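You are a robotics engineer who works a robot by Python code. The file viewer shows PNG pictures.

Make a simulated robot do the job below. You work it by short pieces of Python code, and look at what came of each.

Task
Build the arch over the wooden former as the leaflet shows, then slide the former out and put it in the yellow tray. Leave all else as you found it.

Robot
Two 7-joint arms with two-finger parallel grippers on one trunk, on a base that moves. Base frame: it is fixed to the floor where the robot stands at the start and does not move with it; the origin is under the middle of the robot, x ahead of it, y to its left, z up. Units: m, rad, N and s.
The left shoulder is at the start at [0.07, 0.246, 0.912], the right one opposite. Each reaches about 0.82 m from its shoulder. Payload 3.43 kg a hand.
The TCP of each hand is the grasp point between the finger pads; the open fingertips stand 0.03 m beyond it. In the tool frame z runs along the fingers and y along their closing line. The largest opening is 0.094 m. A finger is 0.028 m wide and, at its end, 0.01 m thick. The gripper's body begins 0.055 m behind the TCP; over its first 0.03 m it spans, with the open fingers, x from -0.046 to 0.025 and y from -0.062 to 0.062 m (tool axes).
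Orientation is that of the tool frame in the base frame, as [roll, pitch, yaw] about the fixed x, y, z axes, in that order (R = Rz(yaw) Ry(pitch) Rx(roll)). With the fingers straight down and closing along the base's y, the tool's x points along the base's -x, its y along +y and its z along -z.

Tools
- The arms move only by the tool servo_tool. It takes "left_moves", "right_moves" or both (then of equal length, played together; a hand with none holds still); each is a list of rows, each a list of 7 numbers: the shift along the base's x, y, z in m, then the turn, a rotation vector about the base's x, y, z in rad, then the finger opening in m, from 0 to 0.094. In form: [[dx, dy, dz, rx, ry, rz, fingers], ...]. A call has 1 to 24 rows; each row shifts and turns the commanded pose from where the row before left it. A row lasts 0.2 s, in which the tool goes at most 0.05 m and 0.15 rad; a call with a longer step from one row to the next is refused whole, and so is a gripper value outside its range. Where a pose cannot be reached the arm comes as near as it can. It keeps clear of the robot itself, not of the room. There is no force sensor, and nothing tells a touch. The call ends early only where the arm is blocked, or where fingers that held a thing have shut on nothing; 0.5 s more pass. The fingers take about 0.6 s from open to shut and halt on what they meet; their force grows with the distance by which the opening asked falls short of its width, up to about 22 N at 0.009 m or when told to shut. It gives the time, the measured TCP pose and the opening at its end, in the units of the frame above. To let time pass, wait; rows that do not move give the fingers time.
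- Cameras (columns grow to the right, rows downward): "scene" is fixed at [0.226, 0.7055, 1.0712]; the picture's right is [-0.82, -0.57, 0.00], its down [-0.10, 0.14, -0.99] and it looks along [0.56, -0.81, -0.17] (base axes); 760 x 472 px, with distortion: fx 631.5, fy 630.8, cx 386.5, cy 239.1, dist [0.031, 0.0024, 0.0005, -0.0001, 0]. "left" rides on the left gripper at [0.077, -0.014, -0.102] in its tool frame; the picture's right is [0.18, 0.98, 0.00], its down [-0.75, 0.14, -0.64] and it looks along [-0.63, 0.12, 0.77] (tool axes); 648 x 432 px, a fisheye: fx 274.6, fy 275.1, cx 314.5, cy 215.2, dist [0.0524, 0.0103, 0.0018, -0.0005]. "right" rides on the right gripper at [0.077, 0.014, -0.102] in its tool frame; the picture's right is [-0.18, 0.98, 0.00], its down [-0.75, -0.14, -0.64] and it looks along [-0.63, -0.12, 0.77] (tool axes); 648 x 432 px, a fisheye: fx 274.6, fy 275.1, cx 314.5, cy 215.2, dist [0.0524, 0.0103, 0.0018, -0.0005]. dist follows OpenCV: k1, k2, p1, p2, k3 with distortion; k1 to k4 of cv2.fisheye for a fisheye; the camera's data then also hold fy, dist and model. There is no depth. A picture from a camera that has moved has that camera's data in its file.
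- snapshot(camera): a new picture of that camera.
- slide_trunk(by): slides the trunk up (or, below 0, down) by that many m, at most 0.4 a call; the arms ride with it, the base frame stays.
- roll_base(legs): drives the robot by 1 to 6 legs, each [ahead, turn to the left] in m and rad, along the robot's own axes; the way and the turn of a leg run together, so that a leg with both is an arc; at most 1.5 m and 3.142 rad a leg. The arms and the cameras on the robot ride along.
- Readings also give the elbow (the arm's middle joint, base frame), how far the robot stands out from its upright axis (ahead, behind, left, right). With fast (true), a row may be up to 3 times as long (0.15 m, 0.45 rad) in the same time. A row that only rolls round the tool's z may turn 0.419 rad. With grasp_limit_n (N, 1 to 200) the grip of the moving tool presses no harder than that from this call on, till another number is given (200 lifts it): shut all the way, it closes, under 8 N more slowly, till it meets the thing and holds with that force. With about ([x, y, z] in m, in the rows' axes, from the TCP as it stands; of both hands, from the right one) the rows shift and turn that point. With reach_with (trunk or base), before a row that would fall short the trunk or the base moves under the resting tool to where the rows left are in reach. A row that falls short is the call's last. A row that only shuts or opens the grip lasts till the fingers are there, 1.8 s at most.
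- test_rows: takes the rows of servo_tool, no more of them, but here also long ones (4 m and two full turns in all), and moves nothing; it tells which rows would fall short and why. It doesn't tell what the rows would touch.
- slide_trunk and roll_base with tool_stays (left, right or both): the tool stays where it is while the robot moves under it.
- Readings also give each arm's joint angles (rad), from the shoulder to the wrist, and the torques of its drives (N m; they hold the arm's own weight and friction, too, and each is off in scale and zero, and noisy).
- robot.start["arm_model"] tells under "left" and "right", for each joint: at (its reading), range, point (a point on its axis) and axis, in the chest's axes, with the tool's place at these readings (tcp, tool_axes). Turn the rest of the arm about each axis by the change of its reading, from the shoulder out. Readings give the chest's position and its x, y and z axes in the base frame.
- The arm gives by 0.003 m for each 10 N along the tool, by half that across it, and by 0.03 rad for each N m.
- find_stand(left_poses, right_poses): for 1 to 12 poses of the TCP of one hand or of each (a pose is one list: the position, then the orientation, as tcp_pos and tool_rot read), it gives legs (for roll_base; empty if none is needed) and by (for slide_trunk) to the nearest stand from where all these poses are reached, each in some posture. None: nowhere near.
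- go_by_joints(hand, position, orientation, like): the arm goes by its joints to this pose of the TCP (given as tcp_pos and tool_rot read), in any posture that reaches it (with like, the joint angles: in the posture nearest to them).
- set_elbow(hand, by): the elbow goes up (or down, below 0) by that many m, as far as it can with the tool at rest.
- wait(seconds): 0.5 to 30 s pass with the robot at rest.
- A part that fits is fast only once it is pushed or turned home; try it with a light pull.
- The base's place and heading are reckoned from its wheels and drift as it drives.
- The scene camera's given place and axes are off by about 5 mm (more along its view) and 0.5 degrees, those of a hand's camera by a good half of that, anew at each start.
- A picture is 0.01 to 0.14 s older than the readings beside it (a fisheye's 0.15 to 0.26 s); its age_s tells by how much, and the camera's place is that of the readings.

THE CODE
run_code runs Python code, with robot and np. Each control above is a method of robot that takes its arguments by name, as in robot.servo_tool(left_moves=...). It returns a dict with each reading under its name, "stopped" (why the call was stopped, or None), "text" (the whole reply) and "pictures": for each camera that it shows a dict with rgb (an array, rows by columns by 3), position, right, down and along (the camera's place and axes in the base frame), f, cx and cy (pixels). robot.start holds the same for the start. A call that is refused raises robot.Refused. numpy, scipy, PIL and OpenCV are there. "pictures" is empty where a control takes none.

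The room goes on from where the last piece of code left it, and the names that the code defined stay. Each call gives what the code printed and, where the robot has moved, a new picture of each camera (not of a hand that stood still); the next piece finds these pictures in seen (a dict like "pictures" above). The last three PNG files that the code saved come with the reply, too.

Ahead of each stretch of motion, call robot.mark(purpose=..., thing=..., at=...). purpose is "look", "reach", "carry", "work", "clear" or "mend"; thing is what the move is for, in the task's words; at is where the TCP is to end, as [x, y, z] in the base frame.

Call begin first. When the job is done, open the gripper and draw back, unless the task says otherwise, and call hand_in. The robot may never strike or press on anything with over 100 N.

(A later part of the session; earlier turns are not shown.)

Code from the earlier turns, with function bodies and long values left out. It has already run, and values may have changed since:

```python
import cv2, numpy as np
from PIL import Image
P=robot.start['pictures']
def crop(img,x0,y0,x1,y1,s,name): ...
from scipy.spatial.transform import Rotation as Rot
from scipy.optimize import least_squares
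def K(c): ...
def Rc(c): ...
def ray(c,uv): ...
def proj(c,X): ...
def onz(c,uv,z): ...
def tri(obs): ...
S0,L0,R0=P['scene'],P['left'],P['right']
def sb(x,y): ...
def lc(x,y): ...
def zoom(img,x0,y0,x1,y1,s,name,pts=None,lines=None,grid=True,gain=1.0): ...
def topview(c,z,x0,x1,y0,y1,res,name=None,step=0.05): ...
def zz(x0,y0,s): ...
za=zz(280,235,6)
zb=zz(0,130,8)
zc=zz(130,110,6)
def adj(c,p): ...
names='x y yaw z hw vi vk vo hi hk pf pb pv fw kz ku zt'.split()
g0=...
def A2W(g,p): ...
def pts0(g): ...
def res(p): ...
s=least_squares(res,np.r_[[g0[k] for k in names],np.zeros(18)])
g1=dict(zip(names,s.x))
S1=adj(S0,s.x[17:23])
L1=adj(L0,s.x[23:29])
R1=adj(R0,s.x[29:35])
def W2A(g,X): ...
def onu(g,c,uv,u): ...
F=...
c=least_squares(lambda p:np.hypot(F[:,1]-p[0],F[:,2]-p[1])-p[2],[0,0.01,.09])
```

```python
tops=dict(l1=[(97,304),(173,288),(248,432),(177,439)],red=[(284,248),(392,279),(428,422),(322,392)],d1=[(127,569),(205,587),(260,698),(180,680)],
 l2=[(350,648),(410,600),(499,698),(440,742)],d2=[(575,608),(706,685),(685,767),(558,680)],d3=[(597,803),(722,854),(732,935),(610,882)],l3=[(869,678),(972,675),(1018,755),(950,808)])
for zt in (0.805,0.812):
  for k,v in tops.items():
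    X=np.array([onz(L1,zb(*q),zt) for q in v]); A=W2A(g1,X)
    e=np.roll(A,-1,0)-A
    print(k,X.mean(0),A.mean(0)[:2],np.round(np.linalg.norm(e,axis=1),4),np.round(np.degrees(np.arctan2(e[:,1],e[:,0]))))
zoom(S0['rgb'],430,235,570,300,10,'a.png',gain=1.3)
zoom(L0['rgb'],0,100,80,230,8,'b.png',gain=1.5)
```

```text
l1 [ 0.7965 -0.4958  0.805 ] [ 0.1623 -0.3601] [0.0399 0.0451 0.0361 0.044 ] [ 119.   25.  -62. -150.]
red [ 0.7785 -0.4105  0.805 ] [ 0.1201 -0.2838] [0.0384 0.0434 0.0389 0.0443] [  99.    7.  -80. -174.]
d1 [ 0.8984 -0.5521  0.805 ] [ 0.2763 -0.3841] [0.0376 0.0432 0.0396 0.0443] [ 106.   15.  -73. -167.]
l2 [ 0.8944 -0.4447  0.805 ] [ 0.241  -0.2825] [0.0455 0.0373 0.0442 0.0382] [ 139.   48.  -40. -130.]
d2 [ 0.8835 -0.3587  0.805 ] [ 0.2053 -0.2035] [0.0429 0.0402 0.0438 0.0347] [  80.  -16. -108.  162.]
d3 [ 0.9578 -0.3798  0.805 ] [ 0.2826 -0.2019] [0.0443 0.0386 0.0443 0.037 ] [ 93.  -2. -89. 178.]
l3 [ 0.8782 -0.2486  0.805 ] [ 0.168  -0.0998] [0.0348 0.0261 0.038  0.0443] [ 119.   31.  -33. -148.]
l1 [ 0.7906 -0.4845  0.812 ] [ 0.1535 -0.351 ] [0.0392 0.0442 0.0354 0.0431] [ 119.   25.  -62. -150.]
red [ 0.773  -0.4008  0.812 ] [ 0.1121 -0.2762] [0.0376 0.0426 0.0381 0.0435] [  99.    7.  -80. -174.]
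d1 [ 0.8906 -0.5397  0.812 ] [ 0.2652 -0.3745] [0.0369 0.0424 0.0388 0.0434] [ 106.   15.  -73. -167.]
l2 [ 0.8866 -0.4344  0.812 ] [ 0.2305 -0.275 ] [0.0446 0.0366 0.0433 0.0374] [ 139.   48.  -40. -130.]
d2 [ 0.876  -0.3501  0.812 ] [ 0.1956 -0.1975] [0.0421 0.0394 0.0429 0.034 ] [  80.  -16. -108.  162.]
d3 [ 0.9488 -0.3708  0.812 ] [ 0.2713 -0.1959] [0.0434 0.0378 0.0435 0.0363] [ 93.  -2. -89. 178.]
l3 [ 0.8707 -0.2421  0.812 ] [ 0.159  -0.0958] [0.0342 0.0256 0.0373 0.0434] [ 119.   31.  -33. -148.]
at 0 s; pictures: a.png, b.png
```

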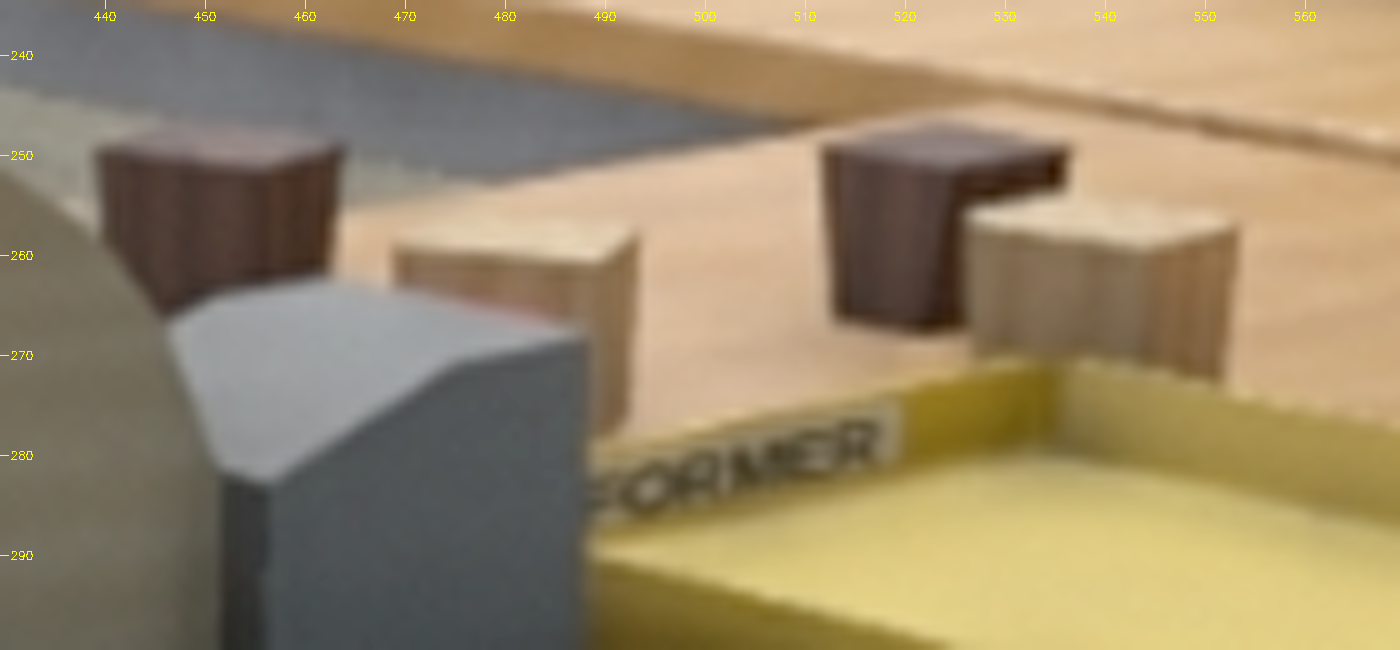

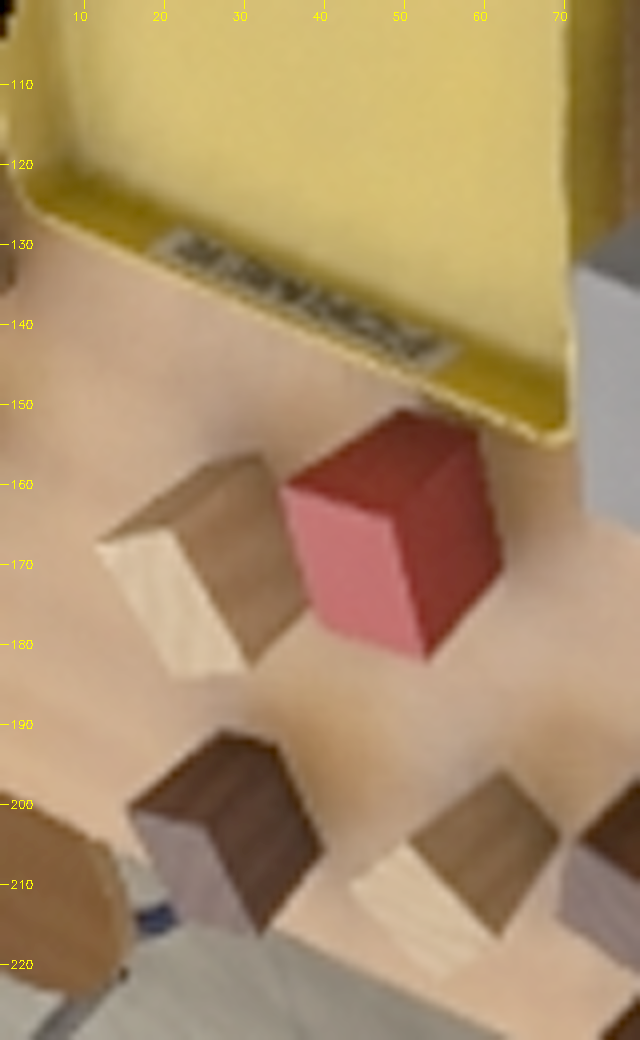

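```python
zs=zz(430,235,10)
RI,RO,BD=0.1,0.14,0.045
a8=np.radians(8)
def blockV(RI=RI,RO=RO,BD=BD):
    # local: x depth axis, y width, z up from narrow face
    h=(RO-RI)*np.cos(a8); wi=RI*np.sin(a8); wo=RO*np.sin(a8); d=BD/2
    return np.array([[-d,-wi,0],[d,-wi,0],[d,wi,0],[-d,wi,0],[-d,-wo,h],[d,-wo,h],[d,wo,h],[-d,wo,h]])
def fitblock(c,uvs,x0,zt):
    out=[]
    for yaw in np.radians(np.arange(0,180,15)):
        def r(p):
            V=blockV()@Rot.from_euler('z',p[2]).as_matrix().T+[p[0],p[1],zt]; q=proj(c,V)
            return np.concatenate([q[np.argmin(np.linalg.norm(q-u,axis=1))]-u for u in uvs])
        s=least_squares(r,[x0[0],x0[1],yaw]); out.append((round(s.cost,1),)+tuple(np.round(W2A(g1,[s.x[0],s.x[1],0])[:2],3))+(round(np.degrees(s.x[2]-g1['yaw']))%180,))
    return sorted(set(out))[:3]
for n,pp,ct in [('d4',[(822,148),(948,172),(1072,148),(945,124),(835,320),(930,333)],(945,148)),('l4',[(966,215),(1145,247),(1238,222),(1065,198)],(1100,222)),('d1',[(95,150),(265,170),(345,147),(185,128)],(220,150)),('l1',[(393,245),(595,265),(640,232)],(520,240))]:
    print(n,[[float(x) for x in t] for t in fitblock(S1,[zs(*q) for q in pp],onz(S1,zs(*ct),0.806),0.7666)])
# tray, leaflet, table
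for n,uv,z in [('tray fl',sb(1115,340),.787),('tray fr',sb(1352,268),.787),('tray br',sb(925,178),.787),('leaf bl',(90,371),.767),('table bl',(31,333),.767),('table br',sb(920,90),.767)]:
    print(n,W2A(g1,onz(S1,np.array(uv,float),z)))
print('tray bl',W2A(g1,onz(L1,zb(565,205),.787)),W2A(g1,onz(L1,np.array([2,126.]),.787)))
print('table fl',W2A(g1,onz(L1,np.array([472,163.]),.767)),W2A(g1,onz(R1,np.array([6,142.]),.767)))
print('robot',W2A(g1,[0,0,0]))
def onv(g,c,uv,v):
    o=W2A(g,c['position']); d=ray(c,np.array(uv,float))@Rot.from_euler('z',g['yaw']).as_matrix(); return o+d*(v-o[1])/d[1]
q=W2A(g1,onz(S1,np.array((90,371.)),.767)); t=onv(g1,S1,(49,163),q[1]); print('leaf top left',t,'top right',onu(g1,S1,np.array((307,156.)),t[0]))
AM=robot.start['arm_model']
def fk(hand,q,full=False):
    m=AM[hand]; R=np.eye(3); t=np.zeros(3); pts=[];ax=[]
    for i in range(7):
        p=np.array(m['point'][i]); a=np.array(m['axis'][i]); a=a/np.linalg.norm(a)
        pts.append(R@p+t); ax.append(R@a)
        Ri=Rot.from_rotvec(a*(q[i]-m['at'][i])).as_matrix()
        t=R@(p-Ri@p)+t; R=R@Ri
    T=np.array(m['tool_axes']).T
    if full: return R@np.array(m['tcp'])+t,R@T,np.array(pts),np.array(ax)
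    return R@np.array(m['tcp'])+t,R@T
print(fk('right',robot.start['right_joint angles']))
```

```text
d4 [[1.4, 0.165, -0.503, 91.0], [6.5, 0.164, -0.5, 167.0], [8.1, 0.156, -0.493, 170.0]]
l4 [[0.6, 0.09, -0.462, 5.0], [1.0, 0.089, -0.462, 102.0], [24.4, 0.09, -0.463, 69.0]]
d1 [[0.5, 0.263, -0.371, 15.0], [0.8, 0.263, -0.371, 111.0], [20.1, 0.264, -0.372, 76.0]]
l1 [[0.4, 0.153, -0.349, 29.0], [1.1, 0.152, -0.35, 118.0], [12.5, 0.154, -0.345, 147.0]]
tray fl [-0.1952 -0.2168  0.0102]
tray fr [-0.1948 -0.4166  0.0102]
tray br [ 0.0647 -0.4124  0.0102]
leaf bl [ 0.099   0.4318 -0.0098]
table bl [ 0.3178  0.4601 -0.0098]
table br [ 0.3195 -0.7278 -0.0098]
tray bl [ 0.0674 -0.2238  0.0102] [ 0.0689 -0.4177  0.0102]
table fl [-0.2354  0.4526 -0.0098] [-0.2396 -0.743  -0.0098]
robot [-0.7445 -0.1196 -0.7768]
leaf top left [0.2342 0.4318 0.2486] top right [0.2342 0.0219 0.2491]
(array([ 0.3833, -0.18  ,  0.0847]), array([[-1.    , -0.002 ,  0.0016],
       [-0.002 ,  1.    ,  0.0001],
       [-0.0016,  0.0001, -1.    ]]))
at 0 s; pictures: none, as the robot has not moved
```

```python
Rz=lambda a:Rot.from_euler('z',a).as_matrix()
Rx=lambda a:Rot.from_euler('x',a).as_matrix()
Ry=lambda a:Rot.from_euler('y',a).as_matrix()
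rad=np.radians
# tool in block frame (x depth, y width(+ = left), z outward); option A: tool x = -y
TA=np.array([[0,-1,0],[-1,0,0],[0,0,-1.]]).T
def grip(beta,tip_y=0,tip_z=0.015):
    # beta>0: hand leans toward block +y
    R=Rx(-beta)@TA; p=np.array([0,tip_y,tip_z])-0.03*R[:,2]; return p,R
def slot(g,phi,cz=0.0194,RI=0.1):
    R=Rx(-phi); p=np.array([0,0,cz])+R@[0,0,RI*np.cos(a8)]
    return A2W(g,p),Rz(g['yaw'])@R
def comp(a,b): return a[0]+a[1]@b[0],a[1]@b[1]
def inv(a): return -a[1].T@a[0],a[1].T
B0=dict(l1=(.153,-.35,28),red=(.113,-.277,7),d1=(.265,-.373,15),l2=(.232,-.276,-41),d2=(.197,-.198,-104),d3=(.273,-.197,-88),l3=(.163,-.09,31),d4=(.165,-.503,-89),l4=(.09,-.462,5))
def bpose0(n): u,v,y=B0[n]; return A2W(g1,[u,v,-.01]),Rz(g1['yaw']+rad(y))
plan=[('l1',-64,30),('l2',64,-35),('d1',-48,25),('d3',48,-30),('l4',-32,10),('l3',32,-15),('d4',-16,0),('d2',16,-10),('red',0,0)]
poses=[]
for n,phi,b in plan:
    G=grip(rad(b)); poses+= [(n+' pick',comp(bpose0(n),G)),(n+' put',comp(slot(g1,rad(phi)),G))]
T0=np.diag([-1,1,-1.])
Rk=Rz(g1['yaw'])@Ry(rad(-35))@T0
poses+=[('knob',(A2W(g1,[-.043,0,.042])-.015*Rk[:,2],Rk)),('pulled',(A2W(g1,[-.12,0,.042])-.015*Rk[:,2],Rk)),('tray',(A2W(g1,[-.1,-.317,.035])-.015*Rk[:,2],Rk))]
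lim=np.array(AM['right']['range'])
def ik(p,R,q0,w=0.02):
    def r(q):
        a,b=fk('right',q); return np.r_[(a-p)*10,Rot.from_matrix(b@R.T).as_rotvec()*2,w*(q-q0)]
    s=least_squares(r,np.clip(q0,lim[:,0]+.031,lim[:,1]-.031),bounds=(lim[:,0]+.03,lim[:,1]-.03)); return s.x,np.linalg.norm(s.fun[:3])/10,np.linalg.norm(s.fun[3:6])/2
ch=np.array([0.29,0,1.08]); qn=np.array([2.0,.4,.7,1.0,.3,-1.9,0])
for n,(p,R) in poses:
    q,e1,e2=ik(p-ch,R,qn); a,b,pp,ax=fk('right',q,True)
    print('%-9s'%n,np.round(q,2),'%.4f %.3f'%(e1,e2),'d %.3f'%np.linalg.norm(pp[5]-pp[1]),'elbow',np.round(pp[3]+ch,2))
def plist(T): return [float(x) for x in np.r_[T[0],Rot.from_matrix(T[1]).as_euler('xyz')]]
sel=[i for i,(n,_) in enumerate(poses) if 'pick' in n or n in('l2 put','l1 put','pulled')]
print(robot.find_stand(right_poses=[plist(poses[i][1]) for i in sel])['text'])
zoom(S0['rgb'],370,0,560,180,6,'a.png',gain=1.5)
zoom(S0['rgb'],620,130,720,230,8,'b.png',gain=1.5)
```

```text
l1 pick   [ 2.22  0.97  0.4   1.77 -1.44 -1.38 -0.61] 0.0000 0.000 d 0.443 elbow [ 0.51 -0.48  1.16]
l1 put    [ 2.15  1.41  0.8   2.22 -0.99 -1.   -0.39] 0.0000 0.000 d 0.333 elbow [ 0.43 -0.53  1.1 ]
l2 pick   [ 2.11  1.14  0.49  1.45 -0.57 -0.62 -0.68] 0.0000 0.000 d 0.507 elbow [ 0.49 -0.5   1.13]
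l2 put    [ 2.06 -0.36  0.65  1.09 -0.09 -1.84  0.24] 0.0000 0.000 d 0.565 elbow [ 0.6  -0.13  1.18]
d1 pick   [ 1.91  0.6   0.36  0.98 -0.8  -1.24 -1.02] 0.0000 0.000 d 0.579 elbow [ 0.6  -0.4   1.14]
d1 put    [ 2.25  1.19  0.82  2.2  -0.95 -1.14 -0.12] 0.0000 0.000 d 0.338 elbow [ 0.47 -0.51  1.15]
d3 pick   [ 2.15  0.12 -0.16  1.46  0.18 -0.19  0.02] 0.0000 0.000 d 0.505 elbow [ 0.62 -0.28  1.21]
d3 put    [ 2.22 -0.13  0.75  1.38 -0.24 -1.58  0.17] 0.0000 0.000 d 0.519 elbow [ 0.6  -0.19  1.23]
l4 pick   [ 2.71  0.95 -0.31  1.7  -0.89 -1.   -1.03] 0.0001 0.000 d 0.458 elbow [ 0.45 -0.49  1.21]
l4 put    [ 2.3   1.07  0.83  2.17 -0.88 -1.13 -0.08] 0.0000 0.000 d 0.346 elbow [ 0.49 -0.49  1.17]
l3 pick   [ 1.86  0.63  0.82  1.26 -0.49 -1.27 -1.15] 0.0000 0.000 d 0.539 elbow [ 0.6  -0.4   1.13]
l3 put    [ 2.28 -0.03  0.77  1.5  -0.27 -1.57  0.17] 0.0000 0.000 d 0.498 elbow [ 0.59 -0.22  1.25]
d4 pick   [ 2.26  0.87 -0.17  1.12 -0.15 -1.12  0.03] 0.0000 0.000 d 0.560 elbow [ 0.52 -0.47  1.17]
d4 put    [ 2.36  0.83  0.82  2.09 -0.77 -1.14 -0.01] 0.0000 0.000 d 0.366 elbow [ 0.52 -0.45  1.21]
d2 pick   [ 2.21  0.07 -0.17  1.5   0.22 -0.65  0.51] 0.0000 0.000 d 0.499 elbow [ 0.61 -0.27  1.23]
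d2 put    [ 2.36  0.23  0.8   1.74 -0.43 -1.38  0.11] 0.0000 0.000 d 0.450 elbow [ 0.58 -0.29  1.27]
red pick  [ 2.18  1.15  0.61  1.74 -1.01 -1.35 -0.58] 0.0000 0.000 d 0.449 elbow [ 0.48 -0.5   1.14]
red put   [ 2.39  0.44  0.8   1.89 -0.54 -1.3   0.09] 0.0000 0.000 d 0.415 elbow [ 0.56 -0.35  1.26]
knob      [ 1.9   0.44  0.99  2.29 -1.64 -1.68  2.77] 0.0001 0.001 d 0.315 elbow [ 0.62 -0.35  1.15]
pulled    [ 2.72 -0.37  0.84  2.4  -1.47 -0.75  2.97] 0.0013 0.013 d 0.283 elbow [ 0.49 -0.12  1.31]
tray      [ 2.94  0.67 -0.96  2.48 -1.18  0.44  0.07] 0.0663 0.252 d 0.261 elbow [ 0.42 -0.44  1.28]
legs: [[0.45, 0.0]]
by: 0.3
at 0 s; pictures: scene, a.png, b.png
```

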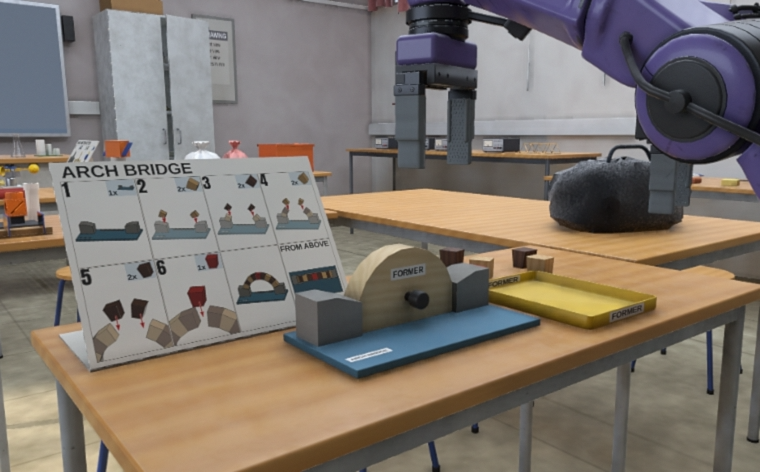

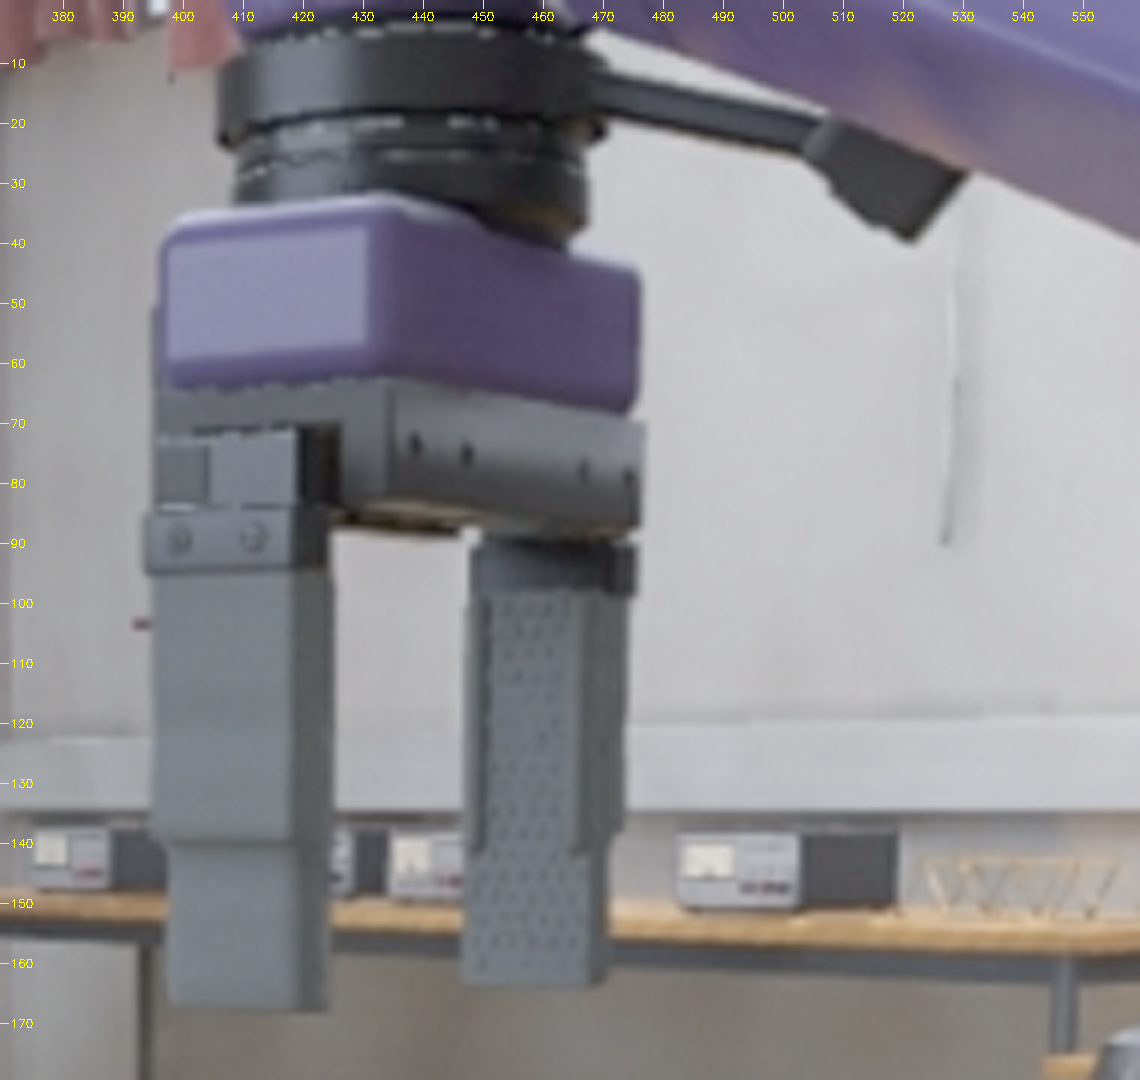

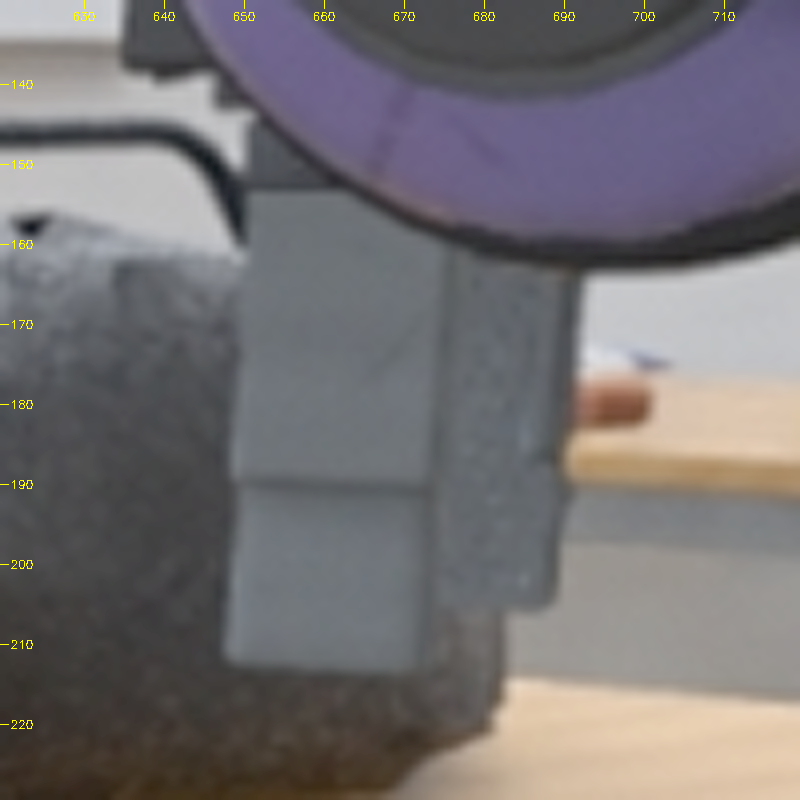

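```python
for n,T in poses:
    print(n,robot.find_stand(right_poses=[plist(T)])['text'].replace('\n',' '))
print(robot.find_stand(right_poses=[plist(T) for n,T in poses if 'pick' in n or n in('l2 put','l1 put','d1 put')])['text'])
lt=np.array(robot.start['left_tcp_pos'])
print(proj(S1,L0['position']))
for uv in [(504,24),(521,39),(531,28)]:
    d=ray(S1,np.array(uv,float)); X=S1['position']+d*(0.078-S1['position'][1])/d[1]; print(X-lt)
print(proj(S1,lt+np.array([[.014,.057,-.03],[-.014,.057,-.03],[-.014,.047,-.03],[.014,-.047,-.03],[-.014,-.047,-.03]])))
```

```text
l1 pick legs: [[0.225, 0.0]] by: 0.0
l1 put legs: [[0.15, 0.0]] by: 0.0
l2 pick legs: [[0.0, -0.588], [0.2704, 0.0], [0.0, 0.588]] by: 0.0
l2 put legs: [[0.0, 0.464], [0.3354, 0.0], [0.0, -0.464]] by: 0.0
d1 pick legs: [[0.375, 0.0]] by: 0.1
d1 put legs: [[0.15, 0.0]] by: 0.0
d3 pick legs: [[0.3, 0.0]] by: 0.0
d3 put legs: [[0.0, 0.244], [0.3092, 0.0], [0.0, -0.244]] by: 0.0
l4 pick legs: [[0.0, -0.321], [0.2372, 0.0], [0.0, 0.321]] by: 0.0
l4 put legs: [[0.15, 0.0]] by: 0.1
l3 pick legs: [[0.0, 0.38], [0.4039, 0.0], [0.0, -0.38]] by: 0.0
l3 put legs: [[0.0, 0.244], [0.3092, 0.0], [0.0, -0.244]] by: 0.0
d4 pick legs: [[0.0, -0.785], [0.3182, 0.0], [0.0, 0.785]] by: 0.0
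d4 put legs: [[0.225, 0.0]] by: 0.0
d2 pick legs: [[0.3, 0.0]] by: 0.0
d2 put legs: [[0.0, 0.321], [0.2372, 0.0], [0.0, -0.321]] by: 0.1
red pick legs: [[0.0, -0.321], [0.2372, 0.0], [0.0, 0.321]] by: 0.0
red put legs: [[0.0, 0.588], [0.2704, 0.0], [0.0, -0.588]] by: 0.0
knob legs: [[0.075, 0.0]] by: 0.0
pulled legs: [] by: 0.0
tray legs: [] by: 0.0
legs: [[0.375, 0.0]]
by: 0.2
[508.0757  39.227 ]
[-0.0693 -0.0189  0.1178]
[-0.0884 -0.0189  0.1016]
[-0.0985 -0.0189  0.1113]
[[394.2688 170.0588]
 [417.1808 171.0886]
 [422.2877 170.5777]
 [443.4107 165.5206]
 [464.7307 166.3233]]
at 0 s; pictures: scene
```

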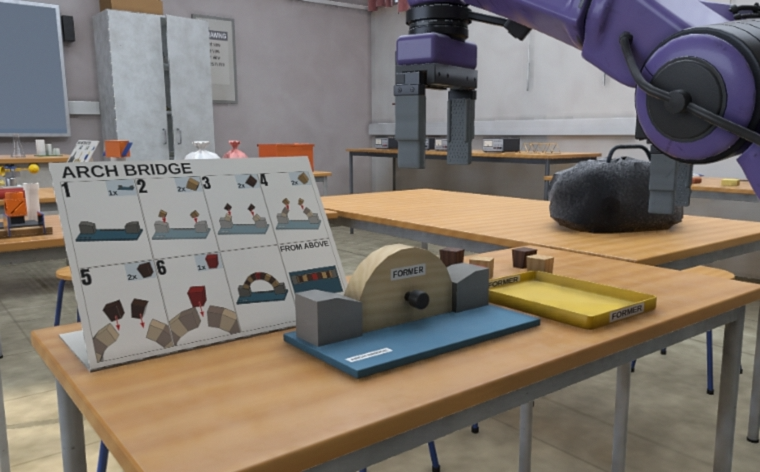

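```python
ST={'last':robot.start}
def tcp(r,h='right'): return np.array(r[h+'_tcp_pos'],float),Rot.from_euler('xyz',r[h+'_tool_rot']).as_matrix()
robot.mark(purpose='reach',thing='arch blocks',at=[0.704,-0.18,1.198])
r=robot.slide_trunk(by=0.2); print(r['stopped'],r['chest position'])
n=8; w=np.sin(np.linspace(0,np.pi,n+2)[1:-1])**.6; w/=w.sum()
rows=[[-0.21*k,0.21*k,0,0,0,0,0.094] for k in w]
print(robot.test_rows(left_moves=rows)['text'])
r=robot.servo_tool(left_moves=rows); print(r['stopped'],r['left_tcp_pos'],r['left_elbow'],r['stands out'])
r=robot.roll_base(legs=[[0.32,0.0]]); print(r['text']); ST['last']=r
```

```text
None [0.0005, -0.0003, 1.1142]
every row is in reach
None [0.3638, 0.3076, 1.2603] [0.1217, 0.4741, 1.2856] [0.437, 0.272, 0.551, 0.482]
time: 7.8
left_tcp_pos: [0.6914, 0.3074, 1.261]
left_tool_rot: [-3.139, 0.001, -3.142]
left_finger_gap: 0.0939
left_joint angles: [2.958, 0.979, 0.901, 1.726, 0.358, -2.716, 1.834]
left_joint torques: [5.73, -6.69, 4.81, -8.52, 0.07, -0.08, -0.03]
left_elbow: [0.4485, 0.4765, 1.2863]
right_tcp_pos: [0.7118, -0.1792, 1.1954]
right_tool_rot: [3.141, -0.001, -3.138]
right_finger_gap: 0.0939
right_joint angles: [2.958, 0.642, 0.768, 1.862, 0.059, -1.967, 1.426]
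right_joint torques: [6.92, -0.83, 5.8, -6.63, 0.01, -0.24, -0.12]
right_elbow: [0.4623, -0.405, 1.3475]
trunk travel left (down, up): [-0.693, 0.147]
robot x, y, heading: [0.328, 0.0009, 0.003]
stands out: [0.438, 0.272, 0.551, 0.482]
chest position: [0.3278, -0.0005, 1.112]
chest axes: [[1.0, 0.0013, -0.0012], [-0.0013, 1.0, 0.0], [0.0012, 0.0, 1.0]]
at 8 s; pictures: scene, right, left
```

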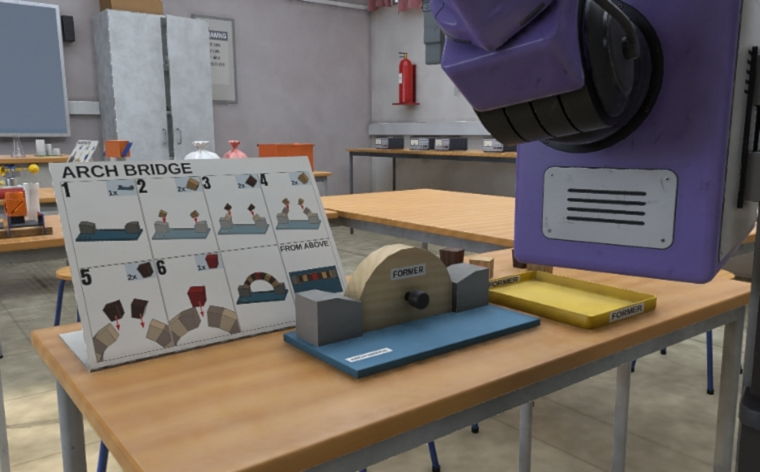

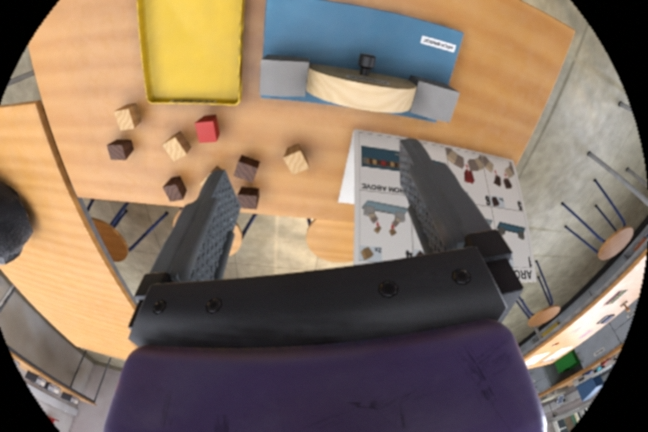

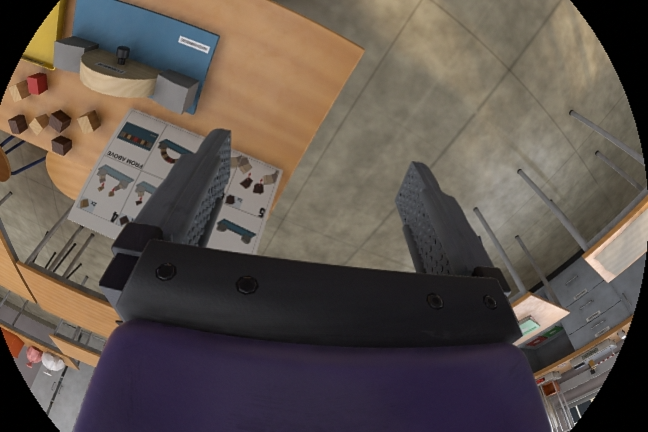

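```python
from scipy.spatial import ConvexHull
from scipy.ndimage import map_coordinates, gaussian_filter
class Poly:
    def __init__(s,V):
        s.V=V; eq=ConvexHull(V).equations; keep=[]
        for e in eq:
            if not any(np.abs(e-k).max()<1e-6 for k in keep): keep.append(e)
        s.eq=np.array(keep)
    def hit(s,o,X,grow=0.0):
        d=X-o; L=np.linalg.norm(d,axis=1); d=d/L[:,None]
        num=-(s.eq[:,:3]@o+s.eq[:,3]-grow); den=d@s.eq[:,:3].T; den=np.where(np.abs(den)<1e-12,1e-12,den)
        t=num[None]/den; tin=np.where(den<0,t,-1e9).max(1); tout=np.where(den>0,t,1e9).min(1)
        return (tin<tout)&(tin<L)&(tout>0)
def prism(prof,u0,u1):
    n=len(prof); V=np.array([[u,p[0],p[1]] for u in (u0,u1) for p in prof])
    E=[(i,(i+1)%n) for i in range(n)]+[(n+i,n+(i+1)%n) for i in range(n)]+[(i,n+i) for i in range(n)]
    return V,E
BE=[(0,1),(1,2),(2,3),(3,0),(4,5),(5,6),(6,7),(7,4),(0,4),(1,5),(2,6),(3,7)]
def box(lo,hi): return np.array([[x,y,z] for x in (lo[0],hi[0]) for y in (lo[1],hi[1]) for z in (lo[2],hi[2])])
M={k:float(g1[k]) for k in g1}; M.update(RI=.1,RO=.14,BD=.045,fR=.098,fc=.0194,fu=0.,fv=0.,fyaw=0.,tx=0.,ty=0.)
for n in B0:
    p,R=bpose0(n); M[n+'.x'],M[n+'.y'],M[n+'.a']=p[0],p[1],g1['yaw']+rad(B0[n][2])
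for c,v in (('right',[0]*6),('left',[0]*6),('scene',[0]*6)):
    for i in range(6): M['%s.%d'%(c,i)]=0.
for c,c0,c1 in (('scene',S0,S1),('left',L0,L1)):
    v=np.r_[Rc(c0)@(c1['position']-c0['position']),Rot.from_matrix(Rc(c1)@Rc(c0).T).as_rotvec()]
    for i in range(6): M['%s.%d'%(c,i)]=v[i]
def v6(M,k): return np.array([M.get('%s.%d'%(k,i),0.) for i in range(6)])
def rv(v): return cv2.Rodrigues(np.array(v,float))[0]
def Rz(a): c,s=np.cos(a),np.sin(a); return np.array([[c,-s,0],[s,c,0],[0,0,1.]])
def Rx(a): c,s=np.cos(a),np.sin(a); return np.array([[1.,0,0],[0,c,-s],[0,s,c]])
def Ry(a): c,s=np.cos(a),np.sin(a); return np.array([[c,0,s],[0,1.,0],[-s,0,c]])
def A2W(g,p): return np.array([g['x'],g['y'],g['z']])+np.array(p,float)@Rz(g['yaw']).T
def cam(M,vw):
    c=vw['c']; d=dict(c); p=v6(M,vw['k'])+v6(M,vw['id']); R=vw['R']
    d['position']=c['position']+R.T@p[:3]; d['right'],d['down'],d['along']=rv(p[3:])@R; return d
def vtcp(M,vw):
    # tool pose corrected by this view's reading error
    p=v6(M,vw['id']); R=vw['R']; c=vw['c']; D=R.T@rv(p[3:]).T@R
    return c['position']+R.T@p[:3]+D@(vw['T'][0]-c['position']),D@vw['T'][1]
def opose(M,o,vw=None):
    if o.endswith('@h'): p=v6(M,o); return comp(vtcp(M,vw.get('hv',vw)),(p[:3],rv(p[3:])@H0[o]))
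    if '@' in o: p=v6(M,o); return A2W(M,p[:3]),Rz(M['yaw'])@rv(p[3:])
    return np.array([M[o+'.x'],M[o+'.y'],M['zt']]),Rz(M[o+'.a'])
H0={}
def geom(M,o,vw=None):
    if o=='plate': V,E=prism([(-M['pv'],M['zt']-M['z']),(M['pv'],M['zt']-M['z']),(M['pv'],0),(-M['pv'],0)],M['pf'],M['pb']); return A2W(M,V),[E[2],E[6],E[10],E[11]]
    if o in('aL','aR'):
        s=1 if o=='aL' else -1
        V,E=prism([(s*M['vi'],0),(s*M['vo'],0),(s*M['vo'],M['hk']),(s*M['vk'],M['hk']),(s*M['vi'],M['hi'])],-M['hw'],M['hw']); return A2W(M,V),[e for e in E if e!=(3,8)]
    if o=='former':
        an=rad(np.arange(-72,73,16)); pr=[(M['fR']*np.sin(a),M['fc']+M['fR']*np.cos(a)) for a in an]; pr=[(pr[0][0],0)]+pr+[(pr[-1][0],0)]
        V,E=prism(pr,-M['fw'],M['fw']); return A2W(M,V@Rz(M['fyaw']).T+[M['fu'],M['fv'],0]),E[:24]
    p,R=opose(M,o,vw); return blockV(M['RI'],M['RO'],M['BD'])@R.T+p,BE
VW={}
def addview(id,c,k,r,objs,mask=None,hv=None):
    vw=dict(id=id,c=c,k=k,R=Rc(c),objs=list(objs),mask=mask,img=gaussian_filter(c['rgb'].astype(float),(.6,.6,0)))
    h=k if k!='scene' else 'right'; vw['T']=tcp(r,h); vw['gap']=r[h+'_finger_gap']
    if hv: vw['hv']=VW[hv]
    VW[id]=vw
    for i in range(6): M.setdefault('%s.%d'%(id,i),0.)
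    return vw
def handpolys(vw):
    g=vw['gap']/2; p,R=vw['T']
    bs=[box((-.014,s*g,-.06),(.014,s*(g+.016),.008)) for s in(1,-1)]+[box((-.014,s*g,0),(.014,s*(g+.01),.03)) for s in(1,-1)]+[box((-.016,s*g,-.075),(.016,s*(g+.018),-.044)) for s in(1,-1)]+[box((-.03,-.055,-.11),(.025,.055,-.055)),box((-.04,-.04,-.24),(.04,.04,-.11))]
    return [Poly(b@R.T+p) for b in bs]
def samples(M,vw,only=None,step=3.):
    c=cam(M,vw); G={o:geom(M,o,vw) for o in vw['objs']}; PP={o:Poly(G[o][0]) for o in G}; HP=handpolys(vw); out={}
    Hh,Ww=c['rgb'].shape[:2]
    for o,(V,E) in G.items():
        if only and o not in only: continue
        q=proj(c,V); I=[];J=[];T=[]
        for i,j in E:
            L=np.linalg.norm(q[i]-q[j])
            if L<6: continue
            n=int(min(max(2,(L-5)/step),24)); T+=list(np.linspace(2.5/L,1-2.5/L,n)); I+=[i]*n;J+=[j]*n
        if not I: continue
        I,J,T=np.array(I),np.array(J),np.array(T); X=V[I]+(V[J]-V[I])*T[:,None]; uv=proj(c,X)
        ok=(uv[:,0]>4)&(uv[:,0]<Ww-5)&(uv[:,1]>4)&(uv[:,1]<Hh-5)
        if c['model']=='fisheye': ok&=np.hypot(uv[:,0]-c['cx'],uv[:,1]-c['cy'])<322
        dist=np.linalg.norm(V.mean(0)-c['position'])
        for o2,pl in PP.items(): ok&=~pl.hit(c['position'],X,-.0003)
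        for pl in HP: ok&=~pl.hit(c['position'],X,.002 if not o.endswith('@h') else .0005)
        if vw['mask'] is not None: ok&=~vw['mask'](uv)
        if ok.sum(): 
            t=proj(c,X+(V[J]-V[I])*1e-3)-uv; t/=np.linalg.norm(t,axis=1)[:,None]
            out[o]=(I[ok],J[ok],T[ok],uv[ok],np.c_[-t[:,1],t[:,0]][ok])
    return out
def measure(M,vw,rng,only=None,thr=4):
    out={}
    for o,(I,J,T,uv,N) in samples(M,vw,only).items():
        s=np.arange(-rng-1,rng+1.01,.25); Q=uv[:,None]+N[:,None]*s[None,:,None]; tg=np.c_[N[:,1],-N[:,0]]
        pr=sum(np.stack([map_coordinates(vw['img'][...,k],[Q[...,1]+e*tg[:,1:2],Q[...,0]+e*tg[:,0:1]],order=1,mode='nearest') for k in range(3)],-1) for e in(-1,0,1))/3
        g=np.linalg.norm(pr[:,4:]-pr[:,:-4],axis=2); g=gaussian_filter(g,(0,1.5),mode='nearest'); s2=s[2:-2]
        pk=np.zeros_like(g,bool); pk[:,1:-1]=(g[:,1:-1]>=g[:,:-2])&(g[:,1:-1]>g[:,2:])
        sc=np.where(pk,g*np.exp(-.5*(s2/(rng*.8))**2),0); k=sc.argmax(1); a=np.arange(len(k)); ok=(sc[a,k]>0)&(g[a,k]>thr)
        k=np.clip(k,1,len(s2)-2); y0,y1,y2=g[a,k-1],g[a,k],g[a,k+1]; off=s2[k]+.25*.5*(y0-y2)/np.minimum(y0-2*y1+y2,-1e-9)
        w=np.clip(y1/15,0.2,1)
        if ok.sum(): out[o]=(I[ok],J[ok],T[ok],(uv+N*off[:,None])[ok],N[ok],w[ok])
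    return out
PRI={}
for c,a,b in(('right',.003,.005),('left',.003,.005),('scene',.015,.015)):
    for i in range(6): PRI['%s.%d'%(c,i)]=(0,a if i<3 else b)
def k6(k): return ['%s.%d'%(k,i) for i in range(6)]
def fit(ids,free,rngs=(4,2.5,1.5),only=None,viewfree=True,verbose=True):
    free=list(free)
    if viewfree:
        for id in (ids if viewfree is True else viewfree):
            if VW[id]['k']!='scene':
                free+=k6(id)
                for i in range(6): PRI.setdefault('%s.%d'%(id,i),(0,.0005 if i<3 else .0015))
    for rng in rngs:
        ms={id:measure(M,VW[id],rng,only) for id in ids}
        def rview(m,id):
            vw=VW[id]; c=cam(m,vw); Xs=[]
            if not ms[id]: return np.zeros(0)
            for o,(I,J,T,uv,N,w) in ms[id].items():
                V=geom(m,o,vw)[0]; Xs.append(V[I]+(V[J]-V[I])*T[:,None])
            uv,N,w=cat[id]; return ((proj(c,np.vstack(Xs))-uv)*N).sum(1)*w
        cat={id:[np.concatenate([x[k] for x in ms[id].values()]) for k in(3,4,5)] for id in ids if ms[id]}
        for it in range(3):
            r0={id:rview(M,id) for id in ids}; r=np.concatenate(list(r0.values()))
            if it==0:
                Jm=np.zeros((len(r),len(free)))
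                for j,k in enumerate(free):
                    m=dict(M); m[k]+=1e-6; a=0; pre=k.split('.')[0]
                    for id in ids:
                        n=len(r0[id])
                        if '.' not in k or pre==id or pre==VW[id]['k'] or pre in ms[id] or ('hv' in VW[id] and VW[id]['hv']['id']==pre): Jm[a:a+n,j]=(rview(m,id)-r0[id])/1e-6
                        a+=n
            W=1/(1+(r/(.3*rng))**2)/1.0**2
            Hs=Jm.T@(Jm*W[:,None]); b=Jm.T@(W*r)
            for j,k in enumerate(free):
                if k in PRI: Hs[j,j]+=1/PRI[k][1]**2; b[j]+=(M[k]-PRI[k][0])/PRI[k][1]**2
                else: Hs[j,j]+=1/.1**2
            d=-np.linalg.solve(Hs,b)
            for j,k in enumerate(free): M[k]+=d[j]
    sd=dict(zip(free,np.sqrt(np.diag(np.linalg.inv(Hs)))))
    if verbose: print({id:(len(r0[id]),round(float(np.median(np.abs(r0[id]))),2)) for id in ids if len(r0[id])})
    return sd
def show(id,name,boxx=None,s=None,only=None,gain=1.0,pad=25,draw=True):
    vw=VW[id]; sm=samples(M,vw,only,step=2.); pts=np.vstack([v[3] for v in sm.values()]); Hh,Ww=vw['c']['rgb'].shape[:2]
    if boxx is None: boxx=[max(0,int(pts[:,0].min())-pad),max(0,int(pts[:,1].min())-pad),min(Ww,int(pts[:,0].max())+pad),min(Hh,int(pts[:,1].max())+pad)]
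    x0,y0,x1,y1=boxx
    if s is None: s=max(2,int(min(1300/(x1-x0),800/(y1-y0))))
    zoom(vw['c']['rgb'],x0,y0,x1,y1,s,name,gain=gain); a=np.array(Image.open(name))
    if draw:
        for p in pts: cv2.circle(a,(int(round(((p[0]-x0+.5)*s-.5)*16)),int(round(((p[1]-y0+.5)*s-.5)*16))),14,(0,255,0),-1,cv2.LINE_AA,4)
    Image.fromarray(a).save(name)
FIX=['plate','aL','aR','former']; OBJ=FIX+list(B0)
addview('r1',seen['right'],'right',r,OBJ); addview('lf1',seen['left'],'left',r,OBJ); addview('s0',S0,'scene',r,OBJ)
show('r1','a.png'); show('lf1','b.png')
print(inv(tcp(r))[1]@(seen['right']['position']-tcp(r)[0]),Rc(seen['right'])@tcp(r)[1])
print(inv(tcp(robot.start))[1]@(R0['position']-tcp(robot.start)[0]),Rc(R0)@tcp(robot.start)[1])
```

```text
[ 0.0773  0.0137 -0.1028] [[-0.1844  0.9828  0.0014]
 [-0.7528 -0.1403 -0.6432]
 [-0.6319 -0.1196  0.7657]]
[ 0.0778  0.0145 -0.1014] [[-0.1863  0.9825  0.0003]
 [-0.7519 -0.1423 -0.6437]
 [-0.6324 -0.1201  0.7653]]
at 8 s; pictures: a.png, b.png
```

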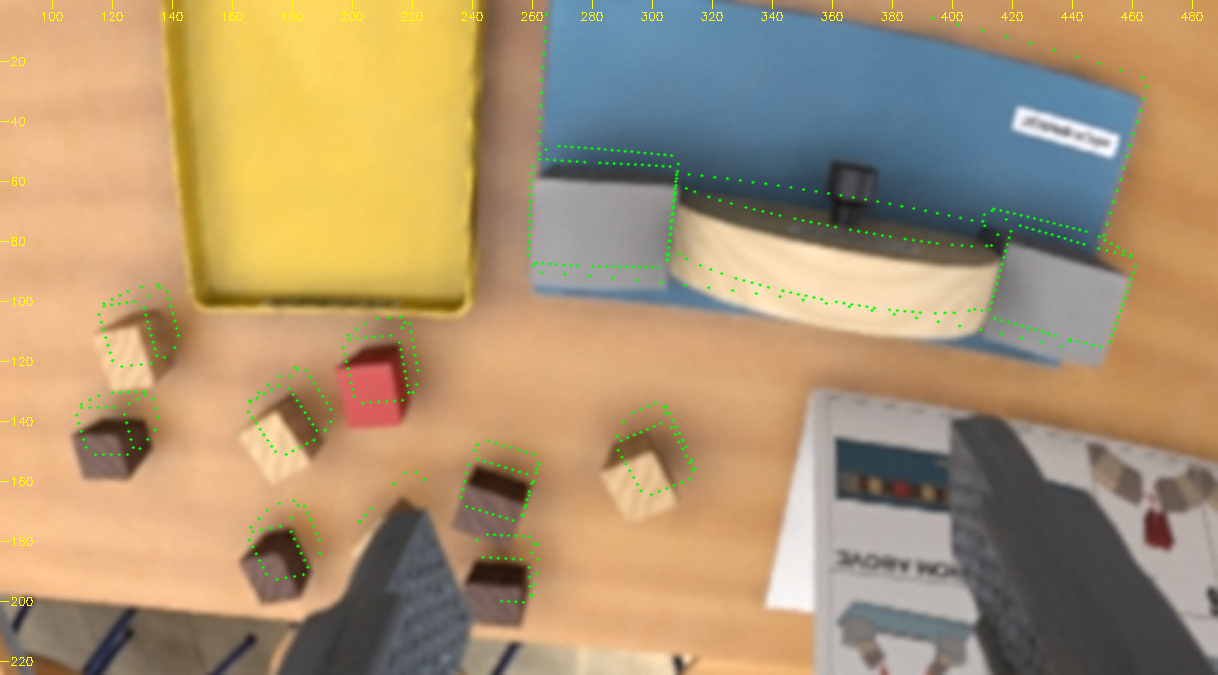

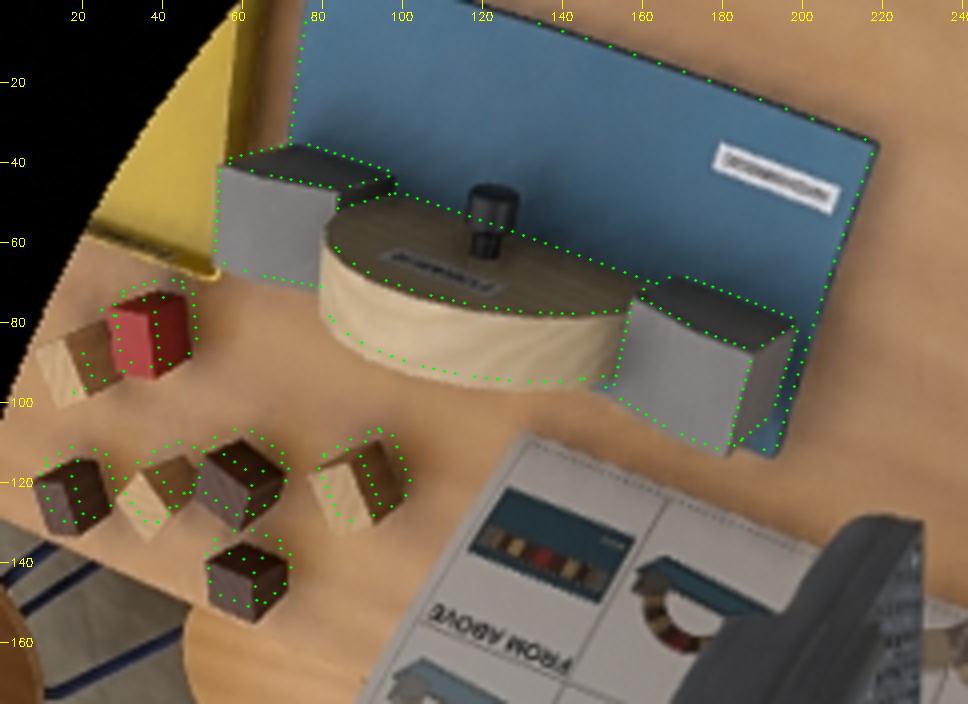

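```python
import time; t0=time.time()
addview('lf0',L0,'left',robot.start,OBJ)
def setpri(id,a,b):
    for i in range(6): PRI['%s.%d'%(id,i)]=(0,a if i<3 else b)
for id in('r1','lf1','lf0'): setpri(id,.01,.02)
M['r1.3']=-0.026
fit(['r1'],[],rngs=(6,4,3),only=FIX)
BF=[n+e for n in B0 for e in('.x','.y','.a')]
BXY=[n+e for n in B0 for e in('.x','.y')]
fit(['r1','lf1'],BXY,rngs=(6,5,4,3),only=list(B0),viewfree=False)
GEO='hw vi vk vo hi hk pf pb pv fw fR fc fu fv fyaw'.split(); POSE=['x','y','z','yaw']
PRI.update(RI=(.1,.003),RO=(.14,.003),BD=(.045,.003),vk=(.14,.003),zt=(.765,.02))
fit(['r1','lf1','lf0','s0'],GEO+k6('scene'),rngs=(3,2),only=FIX)
for id in('r1','lf1'): setpri(id,.0005,.0015)
setpri('lf0',.004,.002); PRI['lf0.2']=(0,.002)
sd=fit(['r1','lf1','lf0','s0'],GEO+POSE+k6('scene')+k6('left')+k6('right')+BF+['zt','RO','BD'],rngs=(4,3,3,2,1.5,1.5))
def pr(ks,sd=None): print('  '.join('%s=%.4f'%(k,M[k])+('(%.1f)'%(sd[k]*1e3) if sd and k in sd else '') for k in ks))
pr(POSE+GEO+['zt','RI','RO','BD'],sd); pr(k6('right')+k6('left')+k6('scene'),sd)
for n in B0: print(n,W2A(M,opose(M,n)[0]),np.degrees(M[n+'.a']-M['yaw']))
show('r1','a.png'); show('lf1','b.png'); show('s0','c.png'); print(time.time()-t0)
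```

```text
{'r1': (248, 0.52)}
{'r1': (214, 0.39), 'lf1': (125, 0.47)}
{'r1': (252, 0.11), 'lf1': (190, 0.15), 'lf0': (192, 0.1), 's0': (269, 0.15)}
{'r1': (445, 0.15), 'lf1': (309, 0.14), 'lf0': (315, 0.1), 's0': (351, 0.16)}
x=0.7549(2.6)  y=-0.1049(2.7)  z=0.7752(4.1)  yaw=-0.2998(3.5)  hw=0.0300(0.3)  vi=0.0948(0.7)  vk=0.1394(1.8)  vo=0.1719(1.1)  hi=0.0507(0.6)  hk=0.0654(0.5)  pf=-0.1346(0.9)  pb=0.0543(0.7)  pv=0.1799(1.2)  fw=0.0201(0.2)  fR=0.0988(0.8)  fc=0.0207(0.8)  fu=0.0003(0.3)  fv=-0.0002(0.4)  fyaw=-0.0013(3.8)  zt=0.7608(4.4)  RI=0.1000  RO=0.1412(0.6)  BD=0.0443(0.5)
right.0=-0.0006(2.6)  right.1=-0.0012(2.3)  right.2=-0.0032(2.3)  right.3=-0.0029(3.0)  right.4=-0.0031(3.3)  right.5=-0.0001(3.1)  left.0=-0.0005(2.5)  left.1=0.0014(2.4)  left.2=0.0033(2.3)  left.3=0.0039(2.6)  left.4=-0.0011(2.8)  left.5=-0.0006(2.9)  scene.0=0.0030(3.8)  scene.1=-0.0002(3.8)  scene.2=-0.0011(5.4)  scene.3=0.0028(2.2)  scene.4=-0.0073(3.6)  scene.5=-0.0023(2.0)
l1 [ 0.1664 -0.363  -0.0144] 28.709381740135765
red [ 0.1234 -0.2867 -0.0144] 7.25160848939485
d1 [ 0.2837 -0.3886 -0.0144] 15.915330919318762
l2 [ 0.2478 -0.2865 -0.0144] -41.22536685224934
d2 [ 0.2103 -0.2058 -0.0144] -107.46423605016126
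d3 [ 0.2904 -0.2044 -0.0144] -90.39392948039333
l3 [ 0.1766 -0.0994 -0.0144] 30.720896886092024
d4 [ 0.1796 -0.5191 -0.0144] -89.79285375910978
l4 [ 0.0996 -0.4741 -0.0144] 7.58735363355284
3.484321355819702
at 8 s; pictures: a.png, b.png, c.png
```

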